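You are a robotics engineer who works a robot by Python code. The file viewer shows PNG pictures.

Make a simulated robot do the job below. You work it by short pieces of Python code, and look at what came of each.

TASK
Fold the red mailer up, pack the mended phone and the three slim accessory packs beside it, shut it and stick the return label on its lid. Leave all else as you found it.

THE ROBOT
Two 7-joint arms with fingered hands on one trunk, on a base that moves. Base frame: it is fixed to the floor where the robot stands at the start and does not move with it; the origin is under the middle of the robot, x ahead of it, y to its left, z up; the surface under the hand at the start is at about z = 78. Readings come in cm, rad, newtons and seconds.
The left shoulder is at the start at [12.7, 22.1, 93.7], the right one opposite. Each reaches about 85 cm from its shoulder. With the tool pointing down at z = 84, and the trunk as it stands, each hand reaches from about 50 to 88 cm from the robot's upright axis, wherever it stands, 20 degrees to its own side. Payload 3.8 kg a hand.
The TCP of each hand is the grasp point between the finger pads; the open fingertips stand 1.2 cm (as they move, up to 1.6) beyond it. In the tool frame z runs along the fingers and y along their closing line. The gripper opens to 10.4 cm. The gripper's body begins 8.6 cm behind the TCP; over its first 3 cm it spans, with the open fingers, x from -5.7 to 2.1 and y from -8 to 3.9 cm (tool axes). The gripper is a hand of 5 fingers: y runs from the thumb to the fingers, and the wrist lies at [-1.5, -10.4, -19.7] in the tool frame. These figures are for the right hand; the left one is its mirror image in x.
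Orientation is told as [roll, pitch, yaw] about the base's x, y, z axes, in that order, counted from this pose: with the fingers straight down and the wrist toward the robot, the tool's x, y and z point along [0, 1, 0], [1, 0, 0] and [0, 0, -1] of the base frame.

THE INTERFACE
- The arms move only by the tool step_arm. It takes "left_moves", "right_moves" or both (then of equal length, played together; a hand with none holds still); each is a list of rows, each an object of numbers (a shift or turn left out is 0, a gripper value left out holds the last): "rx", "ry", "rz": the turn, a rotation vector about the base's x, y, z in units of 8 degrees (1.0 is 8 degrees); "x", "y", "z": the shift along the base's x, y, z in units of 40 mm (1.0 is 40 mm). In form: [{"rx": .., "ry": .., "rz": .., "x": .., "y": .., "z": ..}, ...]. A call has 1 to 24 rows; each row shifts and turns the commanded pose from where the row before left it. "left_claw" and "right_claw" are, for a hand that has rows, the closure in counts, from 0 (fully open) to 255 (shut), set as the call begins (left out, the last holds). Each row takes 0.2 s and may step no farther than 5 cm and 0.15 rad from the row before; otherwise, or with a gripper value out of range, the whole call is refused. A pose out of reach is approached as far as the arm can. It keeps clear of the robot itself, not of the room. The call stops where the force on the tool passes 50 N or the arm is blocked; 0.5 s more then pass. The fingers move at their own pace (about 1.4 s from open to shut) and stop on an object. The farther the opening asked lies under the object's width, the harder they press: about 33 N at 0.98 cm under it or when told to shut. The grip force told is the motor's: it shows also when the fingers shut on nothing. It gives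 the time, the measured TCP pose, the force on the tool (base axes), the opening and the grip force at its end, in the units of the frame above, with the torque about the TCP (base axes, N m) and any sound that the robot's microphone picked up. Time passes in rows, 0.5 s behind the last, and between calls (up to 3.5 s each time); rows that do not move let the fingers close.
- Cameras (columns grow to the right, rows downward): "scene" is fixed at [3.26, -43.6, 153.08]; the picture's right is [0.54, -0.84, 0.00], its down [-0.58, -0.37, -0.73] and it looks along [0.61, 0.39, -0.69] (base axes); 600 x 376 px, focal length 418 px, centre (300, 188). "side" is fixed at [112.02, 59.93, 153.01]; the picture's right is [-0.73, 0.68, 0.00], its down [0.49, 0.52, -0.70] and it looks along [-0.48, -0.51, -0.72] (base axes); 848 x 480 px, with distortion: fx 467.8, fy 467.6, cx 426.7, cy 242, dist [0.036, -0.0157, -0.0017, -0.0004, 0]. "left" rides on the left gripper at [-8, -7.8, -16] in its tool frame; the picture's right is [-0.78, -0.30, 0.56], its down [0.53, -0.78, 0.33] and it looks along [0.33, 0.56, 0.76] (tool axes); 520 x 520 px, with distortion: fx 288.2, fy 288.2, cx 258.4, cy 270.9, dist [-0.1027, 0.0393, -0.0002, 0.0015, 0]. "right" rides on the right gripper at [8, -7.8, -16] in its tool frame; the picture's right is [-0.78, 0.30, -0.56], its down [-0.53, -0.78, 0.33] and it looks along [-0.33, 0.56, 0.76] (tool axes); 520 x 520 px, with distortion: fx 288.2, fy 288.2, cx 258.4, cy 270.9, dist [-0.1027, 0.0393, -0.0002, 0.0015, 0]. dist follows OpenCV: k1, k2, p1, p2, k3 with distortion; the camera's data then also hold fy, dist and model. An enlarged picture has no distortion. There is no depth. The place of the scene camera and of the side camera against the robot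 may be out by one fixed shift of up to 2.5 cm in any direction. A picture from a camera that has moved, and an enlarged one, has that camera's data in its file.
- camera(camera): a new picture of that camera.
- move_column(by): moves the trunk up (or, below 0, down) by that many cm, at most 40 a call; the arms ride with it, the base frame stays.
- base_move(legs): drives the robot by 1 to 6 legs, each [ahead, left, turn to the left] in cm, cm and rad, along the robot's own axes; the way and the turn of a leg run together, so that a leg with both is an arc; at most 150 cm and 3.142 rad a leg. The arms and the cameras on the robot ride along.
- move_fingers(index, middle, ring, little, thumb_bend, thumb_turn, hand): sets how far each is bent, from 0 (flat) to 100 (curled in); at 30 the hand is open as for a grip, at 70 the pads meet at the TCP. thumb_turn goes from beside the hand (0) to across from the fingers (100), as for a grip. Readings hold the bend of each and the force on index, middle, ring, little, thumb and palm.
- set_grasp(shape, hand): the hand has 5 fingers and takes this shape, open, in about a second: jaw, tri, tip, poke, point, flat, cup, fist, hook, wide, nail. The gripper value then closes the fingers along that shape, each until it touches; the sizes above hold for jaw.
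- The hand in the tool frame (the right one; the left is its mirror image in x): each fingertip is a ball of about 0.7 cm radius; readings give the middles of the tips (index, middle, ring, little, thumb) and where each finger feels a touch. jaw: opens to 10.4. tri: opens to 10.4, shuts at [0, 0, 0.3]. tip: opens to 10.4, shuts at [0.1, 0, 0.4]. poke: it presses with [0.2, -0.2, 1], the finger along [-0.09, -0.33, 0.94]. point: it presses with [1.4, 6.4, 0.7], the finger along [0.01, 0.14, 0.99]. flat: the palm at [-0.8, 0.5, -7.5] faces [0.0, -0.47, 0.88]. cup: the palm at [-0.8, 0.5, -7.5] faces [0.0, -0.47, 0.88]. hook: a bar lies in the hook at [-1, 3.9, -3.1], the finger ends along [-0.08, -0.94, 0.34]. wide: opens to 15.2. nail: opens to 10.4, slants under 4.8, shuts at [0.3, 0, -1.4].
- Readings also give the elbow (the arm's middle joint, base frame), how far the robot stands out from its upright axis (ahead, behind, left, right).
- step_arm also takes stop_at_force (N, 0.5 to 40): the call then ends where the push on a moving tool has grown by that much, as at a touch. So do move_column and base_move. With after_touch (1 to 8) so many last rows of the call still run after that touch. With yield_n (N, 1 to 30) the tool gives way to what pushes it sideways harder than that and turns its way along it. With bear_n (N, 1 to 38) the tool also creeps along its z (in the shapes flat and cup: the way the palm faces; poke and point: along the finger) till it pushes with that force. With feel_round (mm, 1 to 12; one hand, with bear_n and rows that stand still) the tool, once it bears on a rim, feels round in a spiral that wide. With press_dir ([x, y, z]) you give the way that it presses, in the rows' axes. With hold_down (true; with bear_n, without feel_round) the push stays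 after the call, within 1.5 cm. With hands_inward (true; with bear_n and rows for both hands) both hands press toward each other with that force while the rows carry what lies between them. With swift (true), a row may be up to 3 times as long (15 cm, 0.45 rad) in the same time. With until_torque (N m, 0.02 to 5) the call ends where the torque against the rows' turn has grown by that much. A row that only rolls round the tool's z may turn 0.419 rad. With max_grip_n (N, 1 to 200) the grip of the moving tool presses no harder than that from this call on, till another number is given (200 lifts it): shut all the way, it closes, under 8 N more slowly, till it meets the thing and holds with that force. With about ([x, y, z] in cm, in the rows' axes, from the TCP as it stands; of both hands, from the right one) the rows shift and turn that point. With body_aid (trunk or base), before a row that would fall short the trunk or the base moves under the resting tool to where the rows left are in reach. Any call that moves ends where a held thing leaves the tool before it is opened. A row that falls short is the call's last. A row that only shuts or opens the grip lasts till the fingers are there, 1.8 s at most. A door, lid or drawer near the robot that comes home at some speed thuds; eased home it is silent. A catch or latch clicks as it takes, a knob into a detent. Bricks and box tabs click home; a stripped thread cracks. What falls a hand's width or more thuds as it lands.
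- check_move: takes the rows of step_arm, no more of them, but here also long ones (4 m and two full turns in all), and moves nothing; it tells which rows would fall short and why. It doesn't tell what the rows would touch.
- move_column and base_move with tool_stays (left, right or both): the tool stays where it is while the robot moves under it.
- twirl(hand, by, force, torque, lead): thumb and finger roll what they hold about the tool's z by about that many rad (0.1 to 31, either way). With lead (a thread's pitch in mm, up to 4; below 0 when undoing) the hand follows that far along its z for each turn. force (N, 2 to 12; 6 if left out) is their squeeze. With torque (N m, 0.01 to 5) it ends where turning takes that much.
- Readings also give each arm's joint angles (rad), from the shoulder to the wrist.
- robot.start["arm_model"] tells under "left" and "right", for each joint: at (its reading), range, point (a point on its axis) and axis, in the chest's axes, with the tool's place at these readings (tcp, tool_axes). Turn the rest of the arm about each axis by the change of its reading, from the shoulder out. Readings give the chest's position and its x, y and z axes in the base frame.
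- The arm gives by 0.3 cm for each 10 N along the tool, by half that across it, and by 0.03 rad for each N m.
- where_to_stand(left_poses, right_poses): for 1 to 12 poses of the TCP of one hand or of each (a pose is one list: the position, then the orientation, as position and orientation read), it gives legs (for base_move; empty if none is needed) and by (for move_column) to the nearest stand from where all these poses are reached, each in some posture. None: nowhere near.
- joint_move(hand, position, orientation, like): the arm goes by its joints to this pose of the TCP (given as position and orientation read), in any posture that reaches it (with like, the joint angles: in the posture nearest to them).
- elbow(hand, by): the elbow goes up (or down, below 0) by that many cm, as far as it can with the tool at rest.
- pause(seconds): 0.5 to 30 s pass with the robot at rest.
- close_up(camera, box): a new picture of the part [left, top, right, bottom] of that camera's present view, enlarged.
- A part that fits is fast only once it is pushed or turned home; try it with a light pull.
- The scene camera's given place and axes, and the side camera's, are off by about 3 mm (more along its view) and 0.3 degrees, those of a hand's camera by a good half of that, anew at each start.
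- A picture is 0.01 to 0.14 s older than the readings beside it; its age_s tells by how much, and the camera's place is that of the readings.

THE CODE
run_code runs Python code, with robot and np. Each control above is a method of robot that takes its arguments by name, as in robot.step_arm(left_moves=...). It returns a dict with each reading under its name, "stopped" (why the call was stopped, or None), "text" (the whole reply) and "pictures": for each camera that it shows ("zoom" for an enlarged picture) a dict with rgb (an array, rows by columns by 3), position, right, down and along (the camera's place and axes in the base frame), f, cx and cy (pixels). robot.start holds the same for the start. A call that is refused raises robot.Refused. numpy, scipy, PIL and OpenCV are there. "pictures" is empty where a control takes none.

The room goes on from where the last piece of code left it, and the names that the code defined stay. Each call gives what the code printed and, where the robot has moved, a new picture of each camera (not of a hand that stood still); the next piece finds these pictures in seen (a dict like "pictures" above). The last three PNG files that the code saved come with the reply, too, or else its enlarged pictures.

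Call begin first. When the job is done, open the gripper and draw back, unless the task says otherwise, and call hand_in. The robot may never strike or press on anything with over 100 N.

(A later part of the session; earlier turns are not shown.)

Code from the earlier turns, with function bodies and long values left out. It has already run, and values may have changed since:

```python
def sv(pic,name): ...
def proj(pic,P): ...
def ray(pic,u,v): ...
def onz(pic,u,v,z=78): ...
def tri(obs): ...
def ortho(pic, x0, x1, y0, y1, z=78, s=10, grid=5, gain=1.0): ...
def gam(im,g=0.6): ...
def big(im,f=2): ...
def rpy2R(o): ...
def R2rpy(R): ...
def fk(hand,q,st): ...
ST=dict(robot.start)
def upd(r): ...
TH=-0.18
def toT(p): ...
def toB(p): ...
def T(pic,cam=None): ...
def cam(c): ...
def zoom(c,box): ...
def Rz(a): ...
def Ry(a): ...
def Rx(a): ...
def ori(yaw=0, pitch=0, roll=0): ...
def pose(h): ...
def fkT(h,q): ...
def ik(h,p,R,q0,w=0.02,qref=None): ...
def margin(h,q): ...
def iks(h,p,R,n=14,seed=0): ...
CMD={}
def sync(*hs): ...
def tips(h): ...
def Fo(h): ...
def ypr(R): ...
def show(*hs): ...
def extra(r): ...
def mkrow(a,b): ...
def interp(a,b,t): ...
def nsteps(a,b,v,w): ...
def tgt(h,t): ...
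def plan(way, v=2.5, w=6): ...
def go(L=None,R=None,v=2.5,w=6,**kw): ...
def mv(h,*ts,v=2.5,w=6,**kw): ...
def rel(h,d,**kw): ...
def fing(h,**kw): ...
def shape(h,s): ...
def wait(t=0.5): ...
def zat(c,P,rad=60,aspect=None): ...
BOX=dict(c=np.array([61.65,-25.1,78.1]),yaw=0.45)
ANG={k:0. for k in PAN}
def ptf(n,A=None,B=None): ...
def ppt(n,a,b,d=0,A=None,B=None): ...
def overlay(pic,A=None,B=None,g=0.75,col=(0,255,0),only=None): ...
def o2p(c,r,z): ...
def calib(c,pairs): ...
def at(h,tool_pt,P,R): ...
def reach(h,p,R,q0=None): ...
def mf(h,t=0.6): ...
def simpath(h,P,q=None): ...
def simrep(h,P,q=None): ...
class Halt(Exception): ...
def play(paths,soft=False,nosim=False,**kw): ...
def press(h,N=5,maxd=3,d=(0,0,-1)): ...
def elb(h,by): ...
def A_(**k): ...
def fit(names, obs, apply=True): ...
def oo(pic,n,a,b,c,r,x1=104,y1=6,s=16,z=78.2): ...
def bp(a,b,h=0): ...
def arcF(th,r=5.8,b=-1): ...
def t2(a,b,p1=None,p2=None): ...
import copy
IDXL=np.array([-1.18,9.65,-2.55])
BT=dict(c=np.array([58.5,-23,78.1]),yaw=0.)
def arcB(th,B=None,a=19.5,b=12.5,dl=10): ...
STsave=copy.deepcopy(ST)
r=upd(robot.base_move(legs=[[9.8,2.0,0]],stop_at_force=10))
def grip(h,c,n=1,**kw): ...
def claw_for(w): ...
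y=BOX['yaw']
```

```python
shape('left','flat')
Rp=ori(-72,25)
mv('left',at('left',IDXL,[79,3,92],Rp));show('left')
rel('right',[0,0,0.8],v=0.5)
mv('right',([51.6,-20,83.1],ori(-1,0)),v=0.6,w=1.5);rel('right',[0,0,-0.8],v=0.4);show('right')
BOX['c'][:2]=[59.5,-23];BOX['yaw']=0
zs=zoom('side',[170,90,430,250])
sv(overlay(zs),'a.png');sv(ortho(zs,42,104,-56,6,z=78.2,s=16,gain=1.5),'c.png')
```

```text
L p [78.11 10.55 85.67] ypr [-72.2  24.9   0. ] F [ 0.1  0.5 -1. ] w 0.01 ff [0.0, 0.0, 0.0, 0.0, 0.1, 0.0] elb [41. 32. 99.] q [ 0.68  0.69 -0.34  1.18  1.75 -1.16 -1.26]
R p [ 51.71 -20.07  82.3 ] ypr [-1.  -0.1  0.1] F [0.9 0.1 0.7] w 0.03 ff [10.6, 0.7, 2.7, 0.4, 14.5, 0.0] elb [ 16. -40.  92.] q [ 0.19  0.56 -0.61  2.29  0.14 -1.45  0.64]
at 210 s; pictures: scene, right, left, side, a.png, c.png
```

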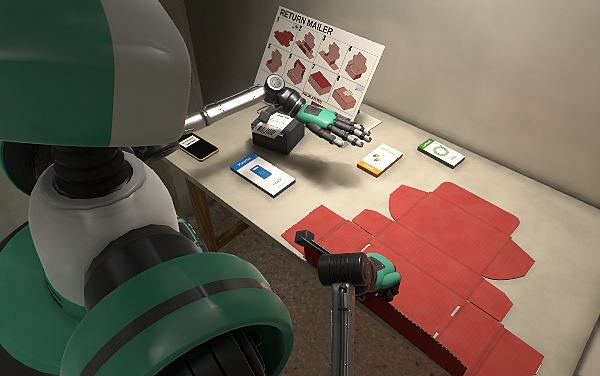

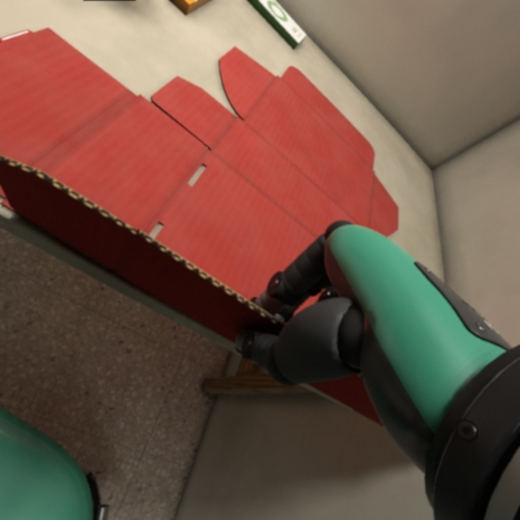

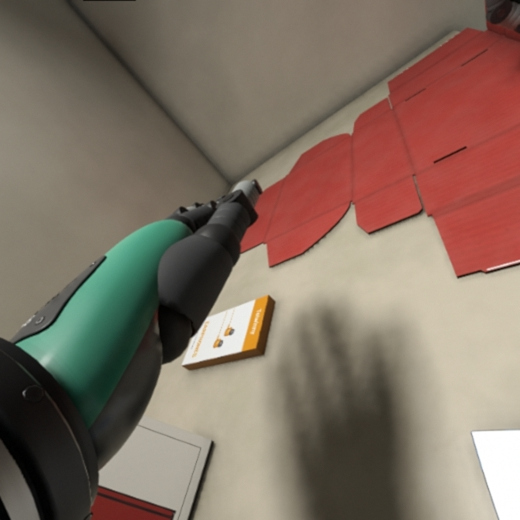

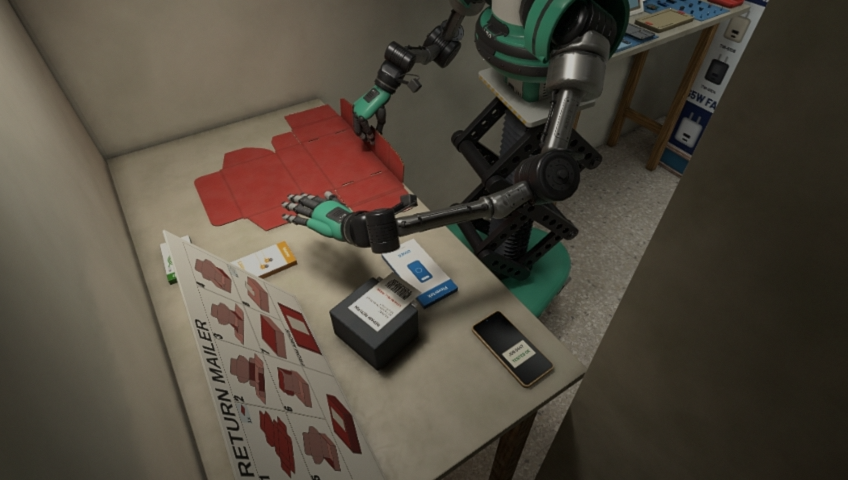

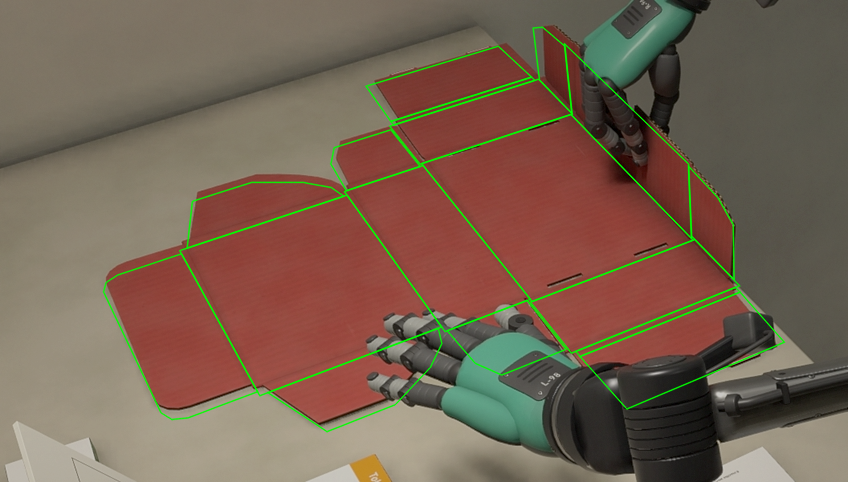

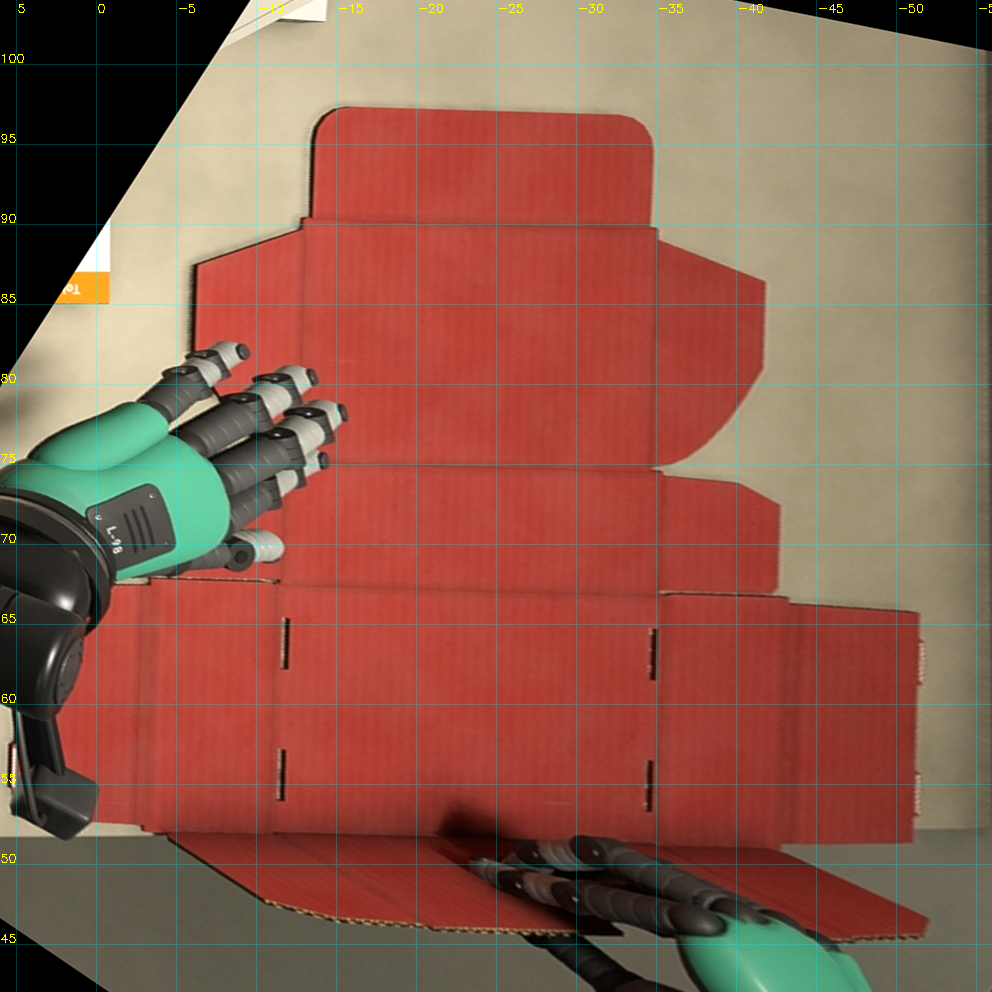

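```python
fit(['u','v','yaw'],[oo(zs,'IR',7.25,-28.05,918,612),oo(zs,'IR',-7.25,-28.05,913,842),oo(zs,'dL',27.7,17.8,196,264),oo(zs,'dR',27.7,-17.8,766,282),oo(zs,'lid',30.85,-11.05,657,228)])
Rp=ori(-74,12)
mv('left',at('left',IDXL,[78,-3.6,86],Rp));show('left')
PIN=CMD['right']
mv('right',([53.3,-20,92.3],ori(-1,-4)),v=1);show('right')
mv('left',at('left',IDXL,[78,-3.6,79.15],Rp),v=1,stop_at_force=4);show('left');print(tips('left'))
sv(zoom('side',[170,90,430,250]),'a.png');sv(big(cam('left')['rgb'],1.6),'b.png')
```

```text
{'u': 59.25, 'v': -23.37, 'yaw': -1.61} res [0.04 0.1  0.05 0.09 0.06]
L p [76.82  5.32 81.4 ] ypr [-73.6  11.7   0.3] F [-0.1  0.9  0.3] w 0.01 ff [0.0, 0.0, 0.0, 0.0, 0.0, 0.0] elb [43. 30. 99.] q [ 0.77  0.62 -0.53  1.21  1.5  -1.11 -1.06]
R p [ 53.33 -20.14  92.17] ypr [-0.9 -4.2  0. ] F [-0.8 -0.  -1. ] w 0.03 ff [10.4, 0.7, 2.3, 1.2, 14.4, 0.0] elb [ 24. -38.  93.] q [ 0.47  0.42 -0.54  2.31  0.34 -1.83  0.58]
L p [76.79  5.18 74.54] ypr [-73.7  12.1   0.1] F [-0.4  0.9  1.1] w 0.01 ff [0.7, 0.0, 0.0, 0.0, 0.0, 0.0] elb [43. 27. 98.] q [ 0.74  0.52 -0.53  1.02  1.51 -1.05 -1.24]
[[78.09 -3.6  78.56]
 [80.61 -4.02 78.63]
 [82.47 -2.68 78.87]
 [83.68  0.57 79.34]
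 [74.2  -0.34 80.34]]
at 217 s; pictures: scene, right, left, side, a.png, b.png
```

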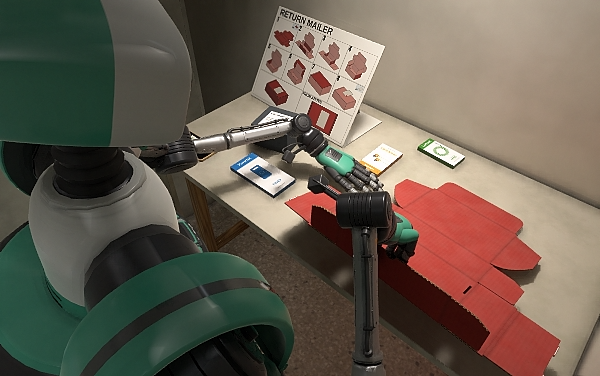

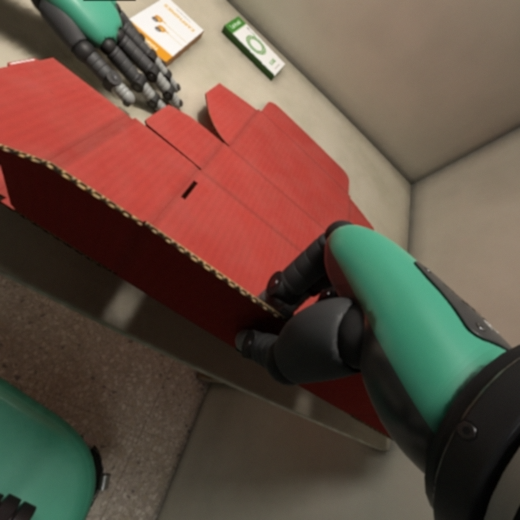

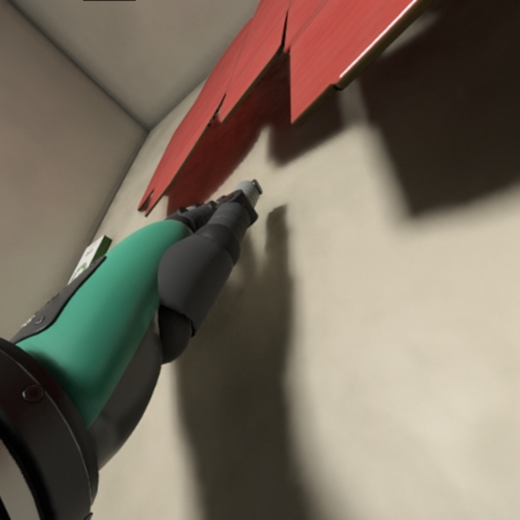

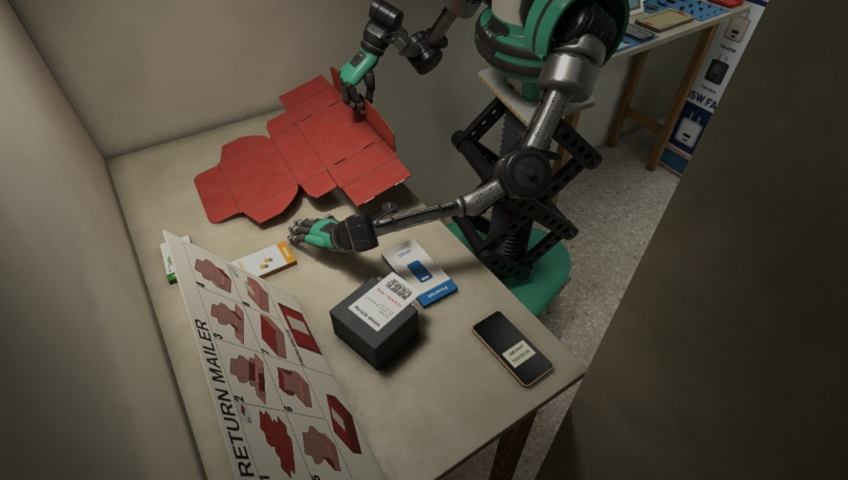

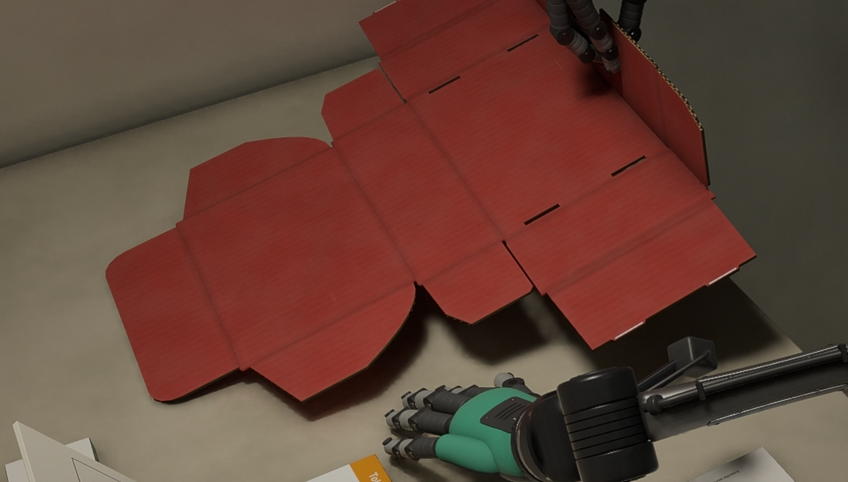

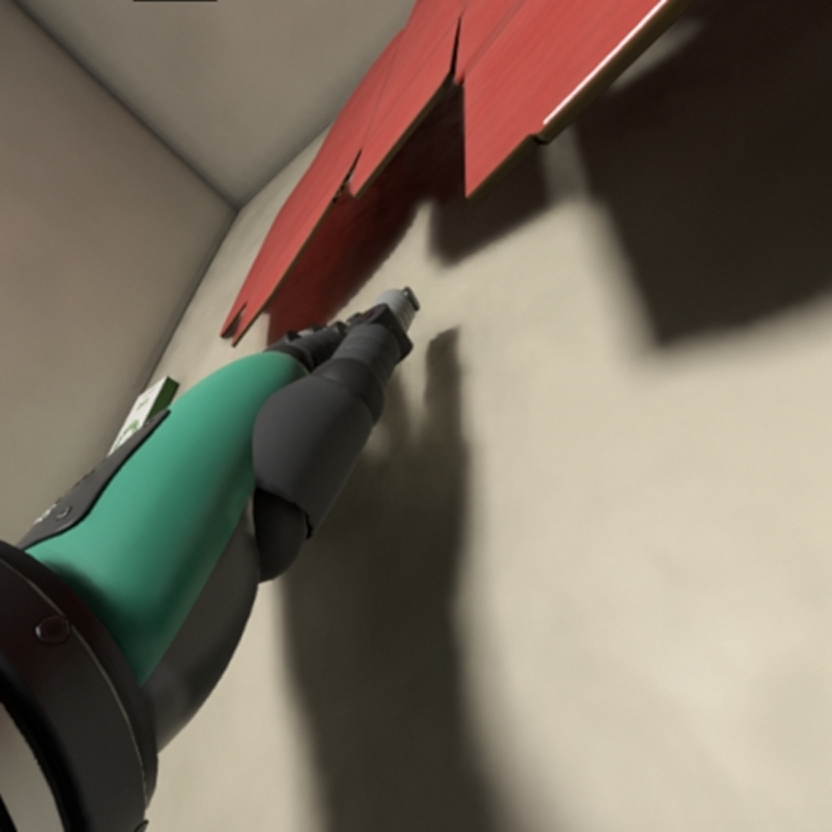

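```python
IDXL=np.array(ST['left_fingertips'][0]);print(ST['left_fingertips'])
mv('left',at('left',IDXL,[78.1,-3.6,78.85],Rp),at('left',IDXL,[78.9,-11.3,78.85],ori(-78,16)),v=0.8,stop_at_force=4);show('left');print(tips('left'))
sv(zoom('side',[170,90,430,250]),'a.png')
mv('right',([52.0,-20,82.3],ori(-1,0)),v=1);show('right')
zs=zoom('side',[170,90,430,250])
sv(overlay(zs),'b.png');sv(big(cam('left')['rgb'],1.6),'c.png')
```

```text
[[-1.21, 9.44, -2.09], [1.09, 10.54, -1.92], [3.25, 9.84, -2.31], [5.33, 7.22, -3.35], [-4.03, 5.69, -4.72]]
L p [78.44 -2.85 74.02] ypr [-77.9  15.8   0.1] F [-0.1 -0.  -0.8] w 0.01 ff [0.0, 0.1, 0.3, 0.0, 0.0, 0.0] elb [46. 21. 99.] q [ 0.89  0.3  -0.55  0.72  1.51 -1.04 -1.41]
[[ 79.03 -11.43  78.6 ]
 [ 81.51 -12.03  78.74]
 [ 83.46 -10.82  78.93]
 [ 84.91  -7.64  79.22]
 [ 75.37  -7.79  80.11]]
R p [ 52.03 -20.15  82.53] ypr [-1.2 -0.   0.2] F [0. 0. 1.] w 0.03 ff [11.1, 1.0, 2.3, 0.1, 14.6, 0.0] elb [ 16. -40.  92.] q [ 0.2   0.54 -0.61  2.28  0.14 -1.45  0.63]
at 223 s; pictures: scene, right, left, side, a.png, b.png, c.png
```

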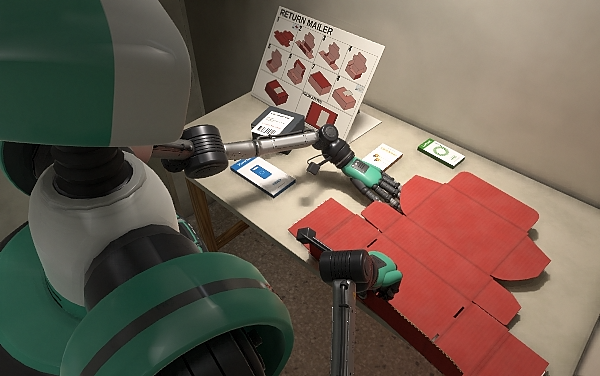

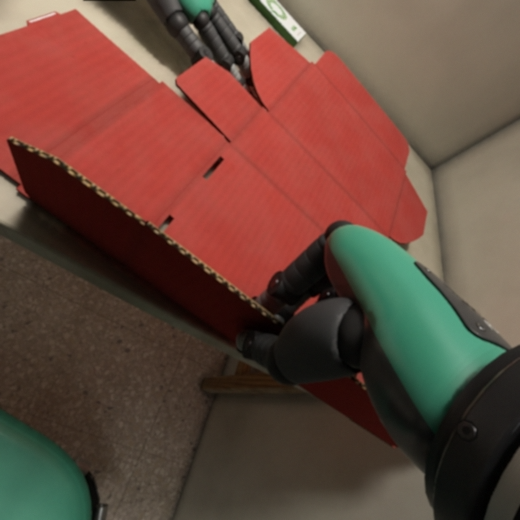

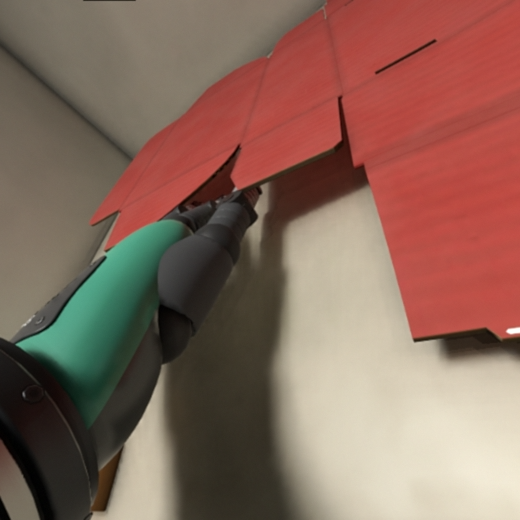

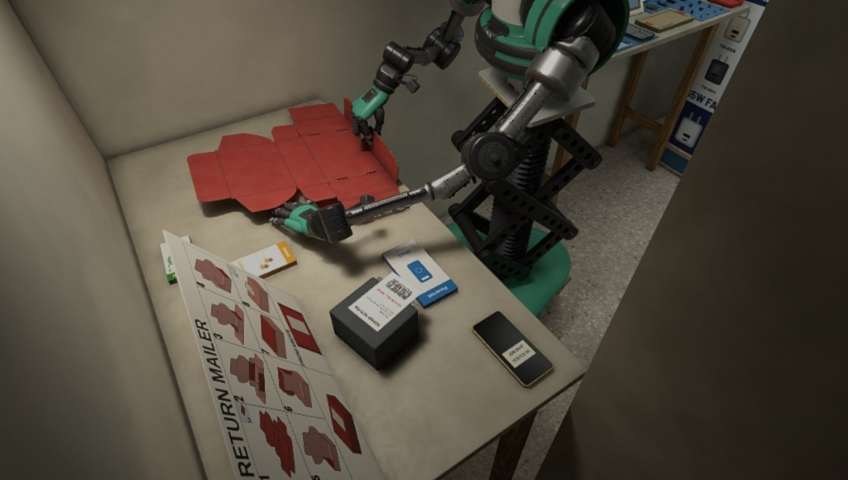

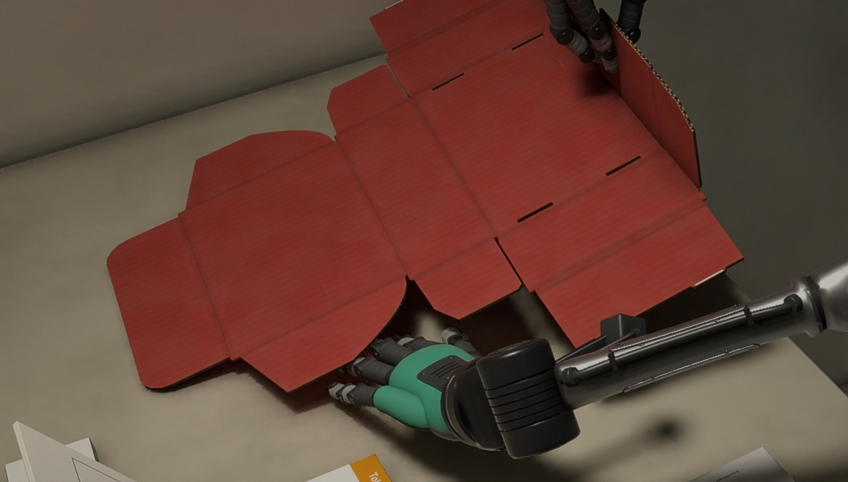

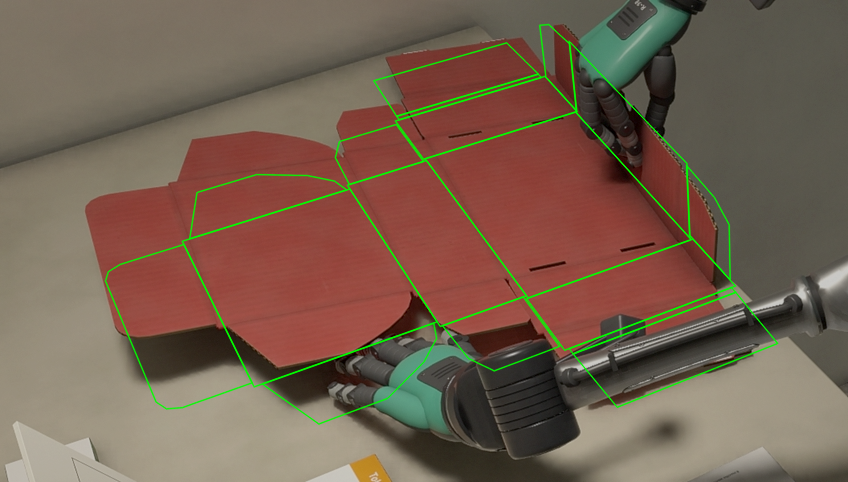

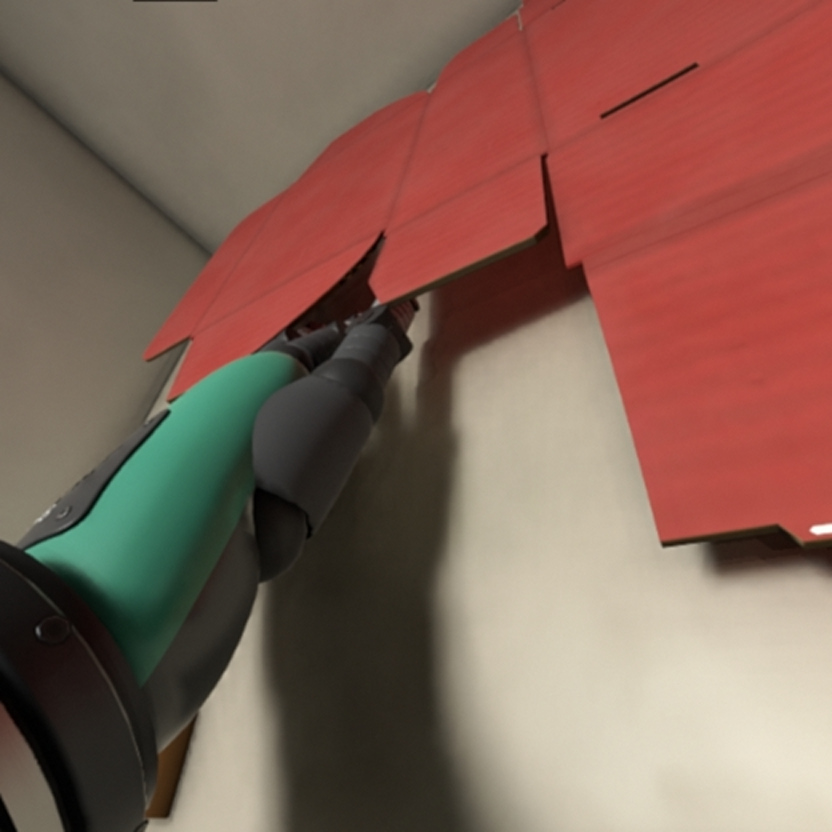

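```python
go(R=CMD['right'][0]+[0.8,0,0],L=CMD['left'][0]+[0.8,0,0.1],v=0.4)
grip('right',0,max_grip_n=200);wait(0.5);print(ST['right_fingertips'],ST['right_gripper_width'])
zs=zoom('side',[170,90,430,250])
mv('right',([53.3,-18.5,82.3],ori(-1,3)),v=1)
press('right',16,maxd=5);show('right');print(tips('right'))
zs=zoom('side',[170,90,430,250])
sv(overlay(zs),'b.png');sv(big(overlay(cam('right')),1.6),'c.png')
```

```text
[[0.69, 5.81, 0.24], [-1.02, 5.75, 0.42], [-2.84, 6.04, -0.07], [-4.23, 5.69, -1.94], [-0.05, -6.05, 0.21]] 9.89
press right 11.5 first touch [ 53.21 -18.64  79.64] now [ 53.48 -18.73  78.87]
R p [ 53.48 -18.73  78.87] ypr [-1.4  5.  -0.2] F [-1.3 -1.9 14.6] w 10.36 ff [0.1, 13.6, 0.0, 0.1, 0.0, 0.1] elb [ 15. -39.  91.] q [ 0.16  0.53 -0.68  2.18 -0.01 -1.27  0.69]
[[ 59.3  -18.18  79.14]
 [ 59.32 -20.01  78.96]
 [ 59.4  -21.59  79.44]
 [ 58.87 -23.08  81.32]
 [ 47.56 -18.59  78.15]]
at 238 s; pictures: scene, right, left, side, b.png, c.png
```

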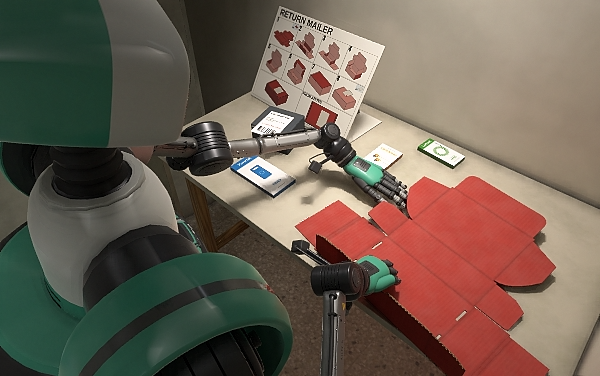

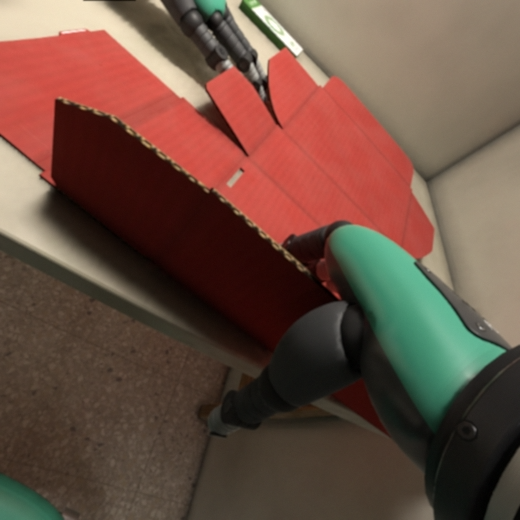

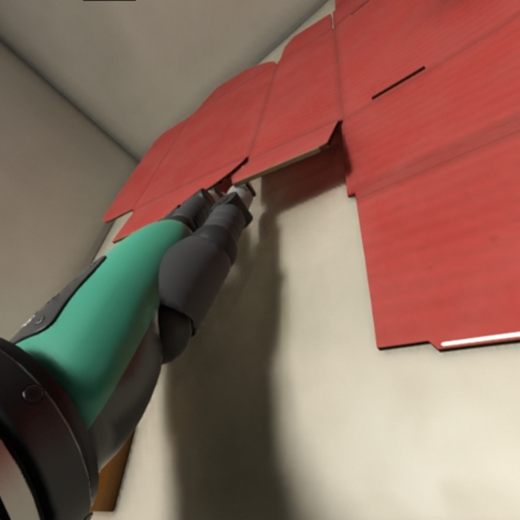

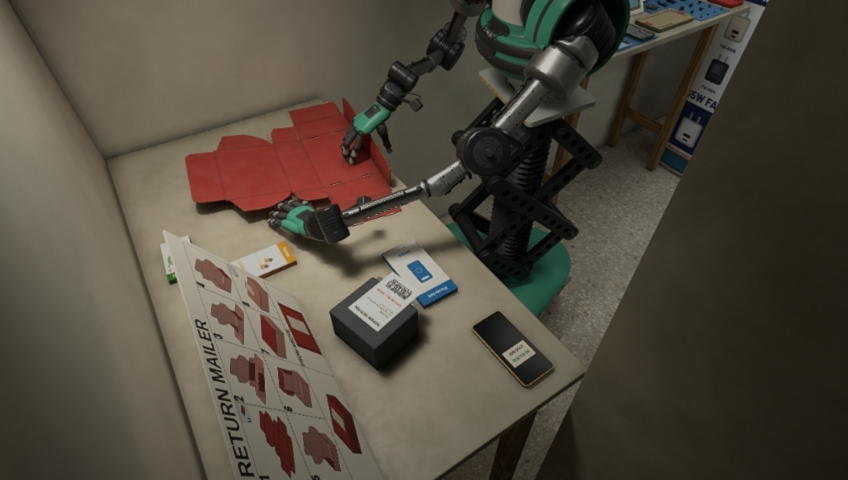

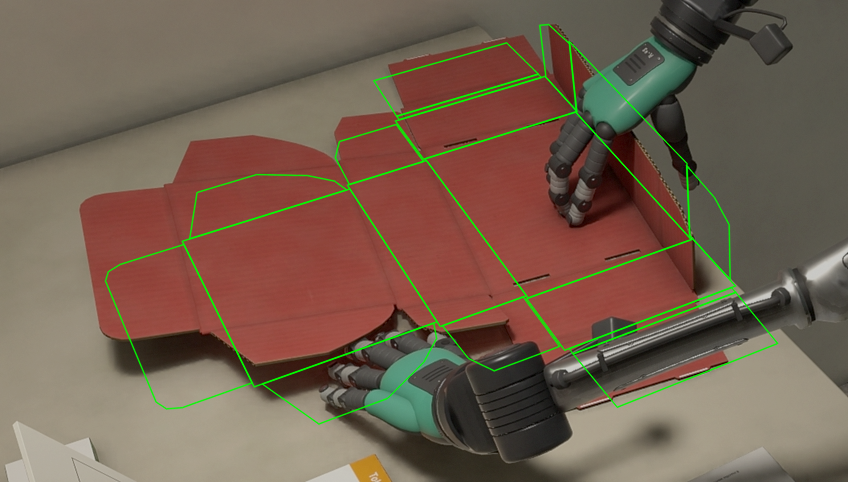

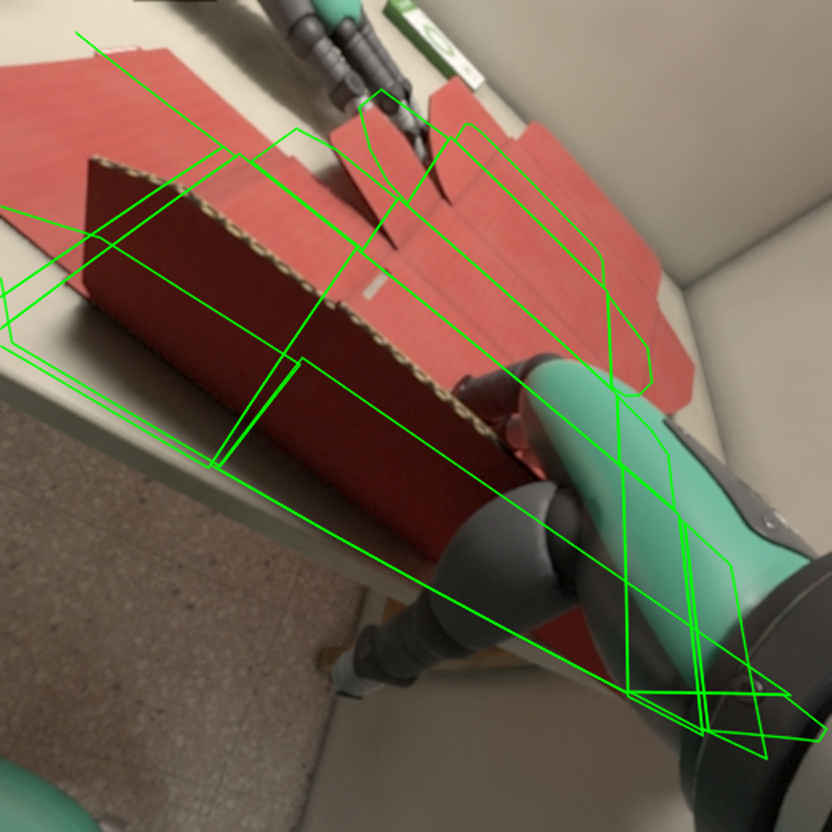

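```python
ANG['B']=15
fit(['u','v','yaw','B','lid','F','dL'],[(zs,'IR',7.25,-28.05,388,64),(zs,'IR',-7.25,-28.05,524,36),(zs,'IL',-7.25,28.05,727,363),(zs,'eFL',-8.1,19.15,694,292),(zs,'eFL',-13.8,19.15,689,222),(zs,'lid',30.85,11.05,201,331),(zs,'lid',30.85,-11.05,165,185),(zs,'dL',27.7,17.8,255,364),(zs,'dR',27.7,-17.8,191,141),(zs,'B',15.5,11.75,396,305)])
def loc(n,P,A=None): R,t=ptf(n,A);return (np.array(P)-t)@R
print(loc('dL',tips('left')));print(loc('base',tips('right')))
sv(overlay(zs),'b.png');sv(big(overlay(cam('right')),1.6),'c.png')
```

```text
{'u': 60.22, 'v': -24.79, 'yaw': -8.33, 'B': 6.63, 'lid': 0.71, 'F': 87.16, 'dL': 10.09} res [0.11 0.08 0.55 0.36 0.89 0.1  0.1  0.09 0.03 0.16]
[[17.52 15.94 -0.93]
 [19.94 15.61 -1.39]
 [21.46 17.35 -2.05]
 [22.81 20.48 -2.26]
 [14.01 19.34  0.11]]
[[ -1.87   6.41   1.04]
 [ -1.58   4.6    0.86]
 [ -1.27   3.05   1.34]
 [ -1.58   1.49   3.22]
 [-13.43   4.3    0.05]]
at 238 s; pictures: b.png, c.png
```

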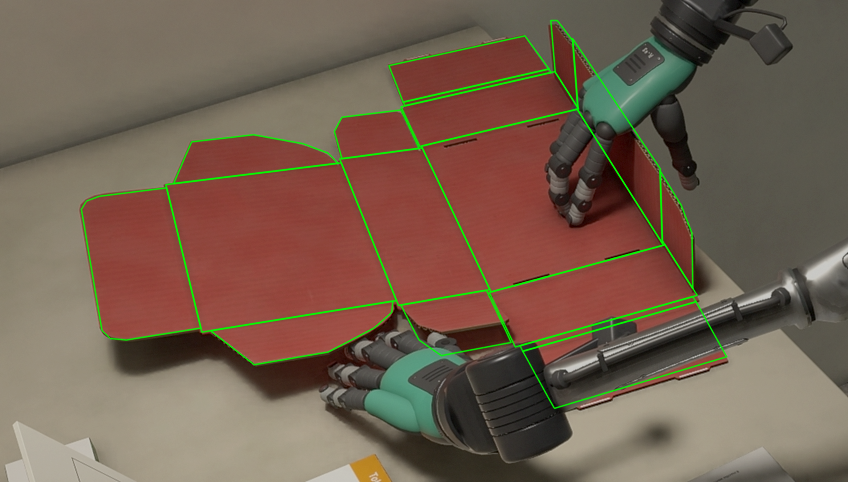

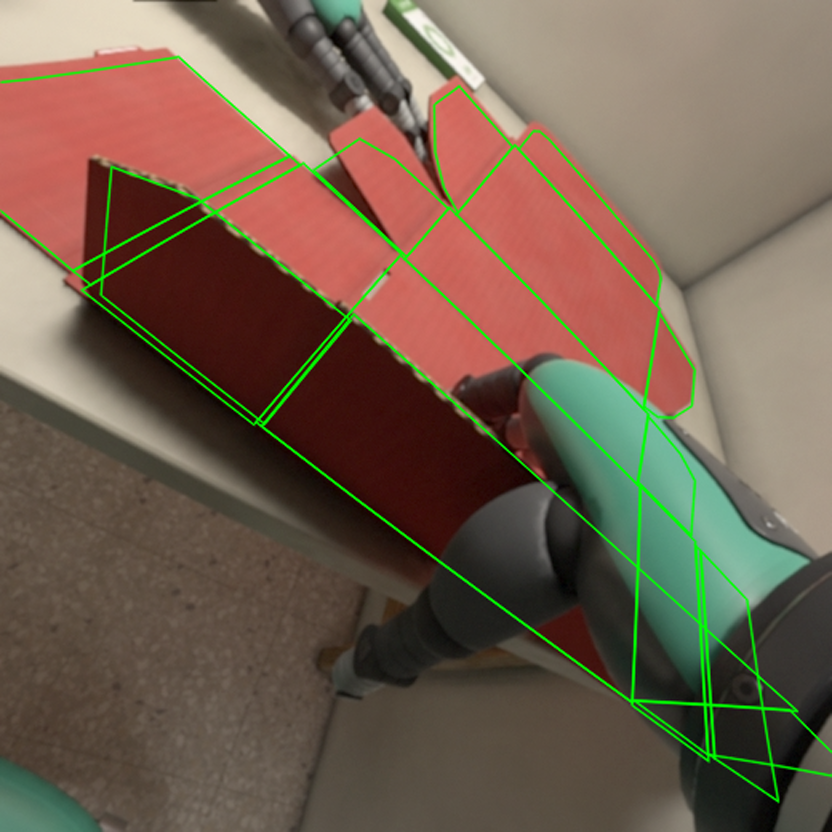

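```python
P1=bp(19.5,14.2,0.75);P2=bp(21.5,12.6,0.8)
print(P1,P2)
r=mv('left',at('left',IDXL,P1,ori(-73,20)),at('left',IDXL,P2,ori(-69,23)),v=0.6,w=2,stop_at_force=6,soft=True);print(r['stopped']);show();print(loc('base',tips('left')))
zs=zoom('side',[170,90,430,250])
sv(overlay(zs),'b.png');sv(big(overlay(cam('right')),1.6),'c.png')
```

```text
[ 81.57 -13.56  78.85] [ 83.32 -15.44  78.9 ]
None
L p [81.68 -7.65 73.29] ypr [-69.1  22.9   0.5] F [-0.4  2.5 -1.7] w 9.6 ff [2.7, 0.0, 0.1, 0.0, 0.1, 0.0] elb [ 48.  15. 101.] q [ 1.01  0.11 -0.43  0.36  1.59 -0.87 -1.61]
R p [ 53.52 -18.85  78.98] ypr [-1.4  5.2  0. ] F [ 0.2 -0.9 13.9] w 10.37 ff [0.0, 13.7, 0.0, 0.0, 0.1, 0.0] elb [ 15. -39.  91.] q [ 0.16  0.53 -0.68  2.18 -0.01 -1.27  0.7 ]
[[21.56 12.57  1.26]
 [24.09 12.82  0.92]
 [25.39 14.67  0.97]
 [26.15 18.07  1.09]
 [16.94 15.14  1.66]]
at 241 s; pictures: scene, left, side, b.png, c.png
```

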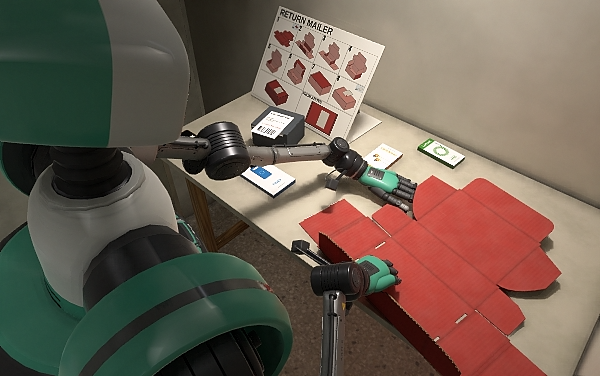

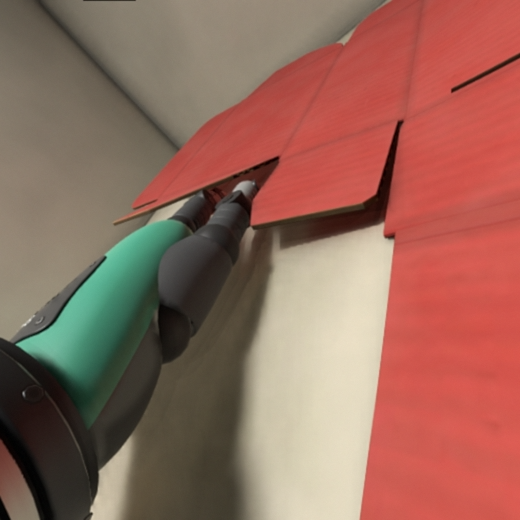

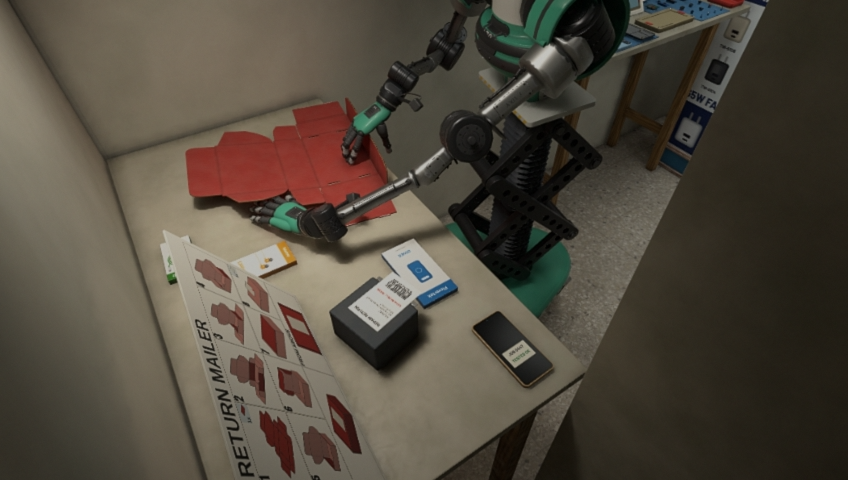

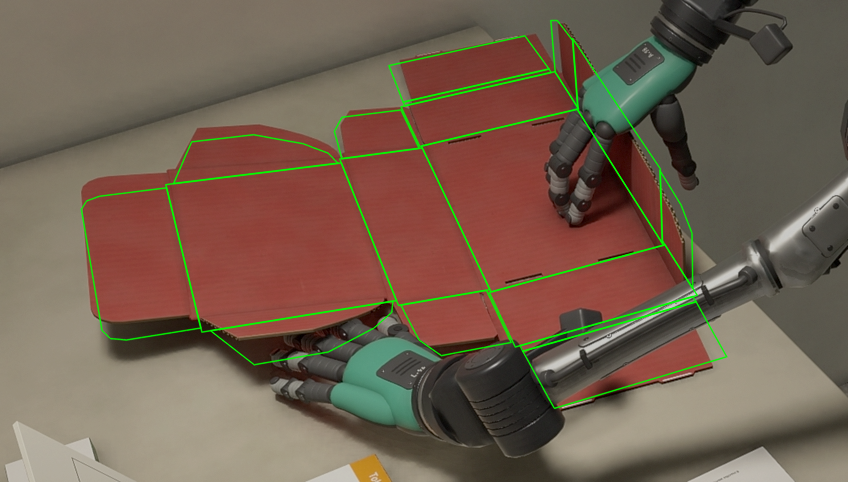

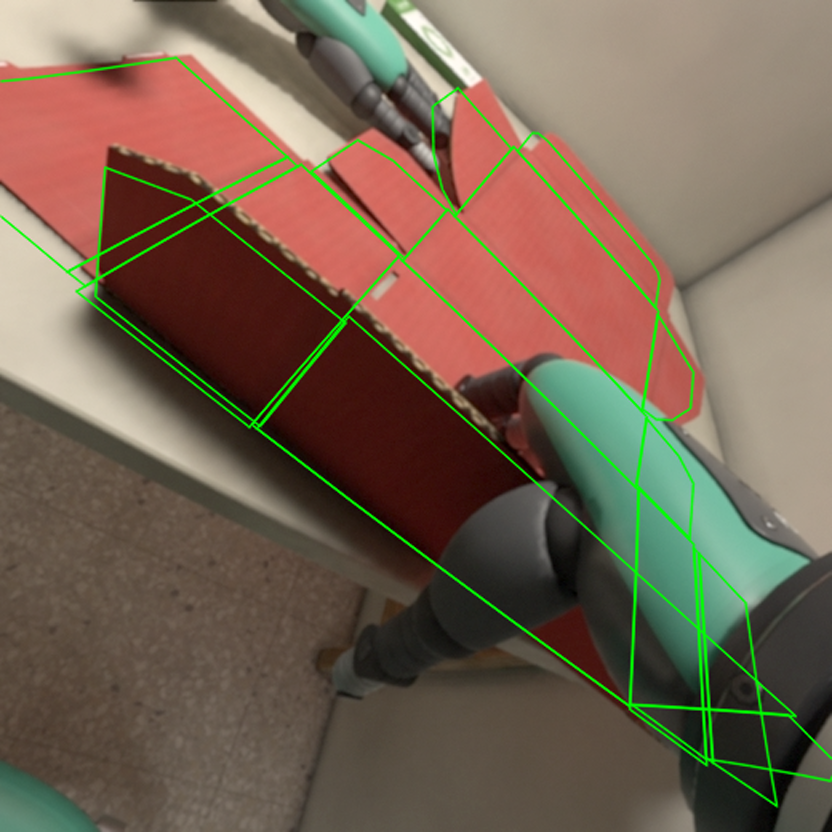

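```python
fit(['u','v','yaw','B','lid'],[(zs,'IR',7.25,-28.05,402,62),(zs,'IR',-7.25,-28.05,538,35),(zs,'IL',-7.25,28.05,712,367),(zs,'lid',30.85,11.05,196,317),(zs,'lid',30.85,-11.05,167,169),(zs,'dR',27.7,-17.8,197,128)])
rel('right',[0,0,-0.15],v=.3)
def arcB(th,a=21.3,b=12.5,dl=14): return ppt('lid',a,b,-1.0,A_(B=th,lid=dl*min(1,th/34)))
def yawB(th): return np.interp(th,[0,15,50,75],[-69,-70,-84,-94])
P=plan([{'left':at('left',IDXL,arcB(t),ori(yawB(t),23))} for t in np.arange(10,51,5)],v=1,w=3)
simrep('left',P['left']);play(P,stop_at_force=8)
r=wait(0.6);print(toT(r['left_mean force']),toT(r['right_mean force']));show()
zs=zoom('side',[170,90,430,250])
sv(overlay(zs,A_(B=50,lid=14)),'b.png');sv(big(overlay(cam('right'),A_(B=50,lid=14)),1.6),'c.png')
```

```text
{'u': 60.26, 'v': -24.49, 'yaw': -11.0, 'B': 2.83, 'lid': 9.34} res [0.1  0.07 0.21 0.36 0.11 0.19]
sim left err 0.03 elb v 13.9 19.6 z 100.6 end [ 47.  20. 101.] wr zmin 87.9 marg [1.9  0.48 2.06 0.23 1.26 0.84 1.36] q [ 0.98  0.27 -0.51  0.78  1.56 -1.17 -1.37]
[ 0.9   1.17 -2.67] [ 0.67 -2.49 15.82]
L p [79.15 -7.41 83.  ] ypr [-83.4  22.5  -0.1] F [ 2.1  1.2 -1.5] w 0.0 ff [2.7, 0.0, 0.0, 0.1, 0.4, 0.1] elb [ 47.  19. 101.] q [ 0.97  0.27 -0.49  0.79  1.54 -1.17 -1.35]
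R p [ 53.75 -18.64  78.85] ypr [-1.5  5.4 -0.1] F [ 0.3 -2.5 15.8] w 10.36 ff [0.0, 15.9, 0.1, 0.0, 0.0, 0.0] elb [ 15. -39.  91.] q [ 0.16  0.52 -0.68  2.18 -0.02 -1.26  0.7 ]
at 248 s; pictures: scene, left, side, b.png, c.png
```

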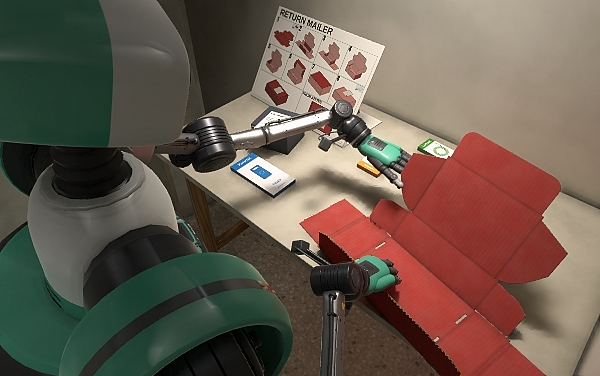

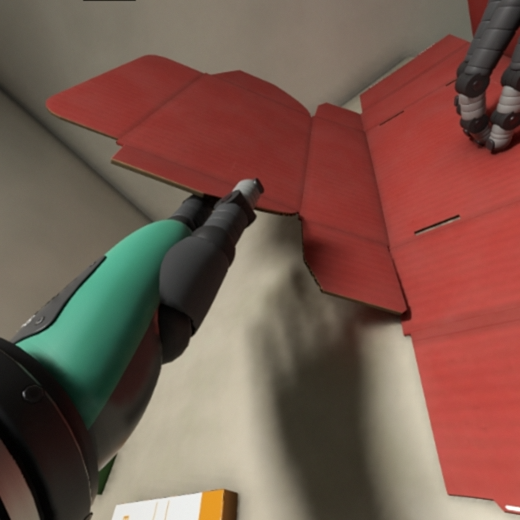

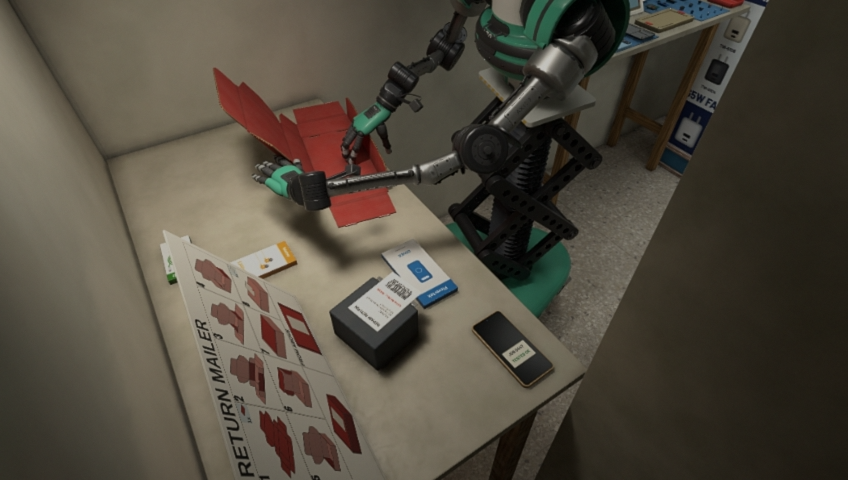

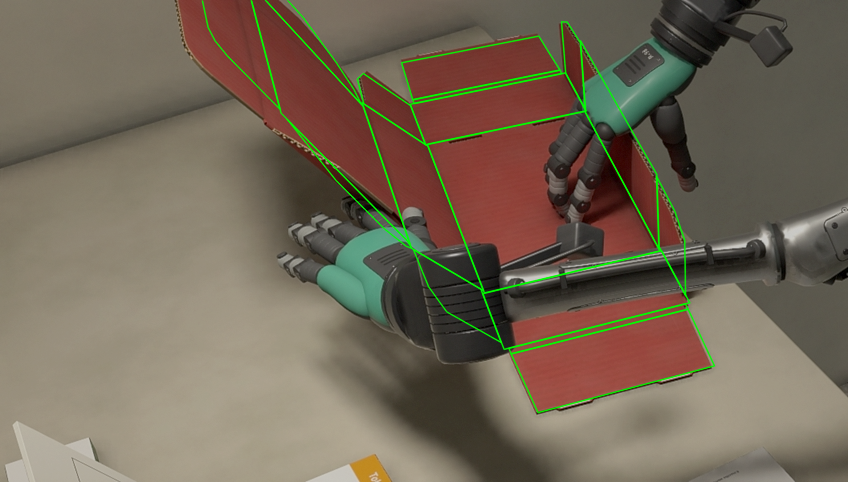

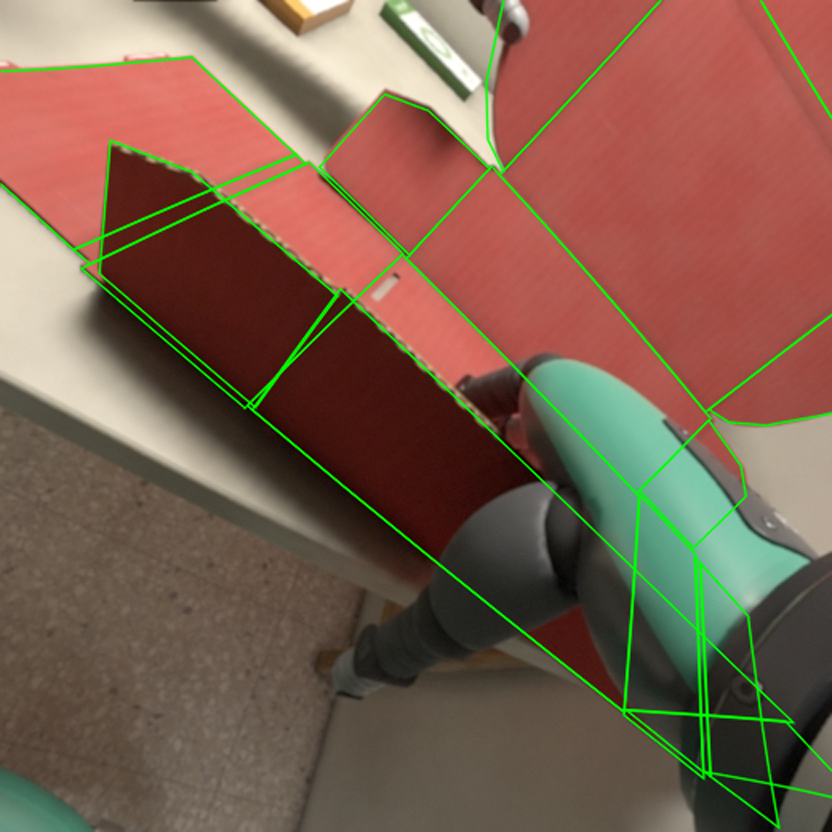

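```python
def yawB(th): return np.interp(th,[0,15,50,80],[-69,-70,-84,-98])
P=plan([{'left':at('left',IDXL,arcB(t,dl=11),ori(yawB(t),23))} for t in np.arange(55,96,5)],v=1,w=3)
simrep('left',P['left']);play(P,stop_at_force=8)
r=wait(0.6);print(toT(r['left_mean force']),toT(r['right_mean force']));show()
zs=zoom('side',[170,40,430,240])
sv(overlay(zs,A_(B=95,lid=11)),'b.png');sv(big(overlay(cam('left'),A_(B=95,lid=11)),1.6),'c.png')
```

```text
sim left err 0.03 elb v 19.3 23.6 z 98.5 end [45. 24. 98.] wr zmin 97.8 marg [1.98 0.67 2.06 0.73 1.26 0.61 1.58] q [ 0.83  0.39 -0.49  1.15  1.61 -1.38 -1.31]
[ 1.9   0.44 -0.43] [ 0.55 -2.87 16.1 ]
L p [71.34 -5.98 86.  ] ypr [-97.4  22.6  -0.1] F [ 2.6  1.  -0.7] w 0.0 ff [1.8, 0.1, 0.0, 0.0, 0.2, 0.1] elb [45. 24. 98.] q [ 0.84  0.41 -0.51  1.16  1.62 -1.35 -1.29]
R p [ 53.74 -18.65  78.87] ypr [-1.4  5.5 -0.1] F [-0.6 -3.1 16.6] w 10.35 ff [0.0, 16.0, 0.0, 0.1, 0.0, 0.1] elb [ 15. -39.  91.] q [ 0.16  0.52 -0.68  2.18 -0.02 -1.26  0.7 ]
at 252 s; pictures: scene, left, side, b.png, c.png
```

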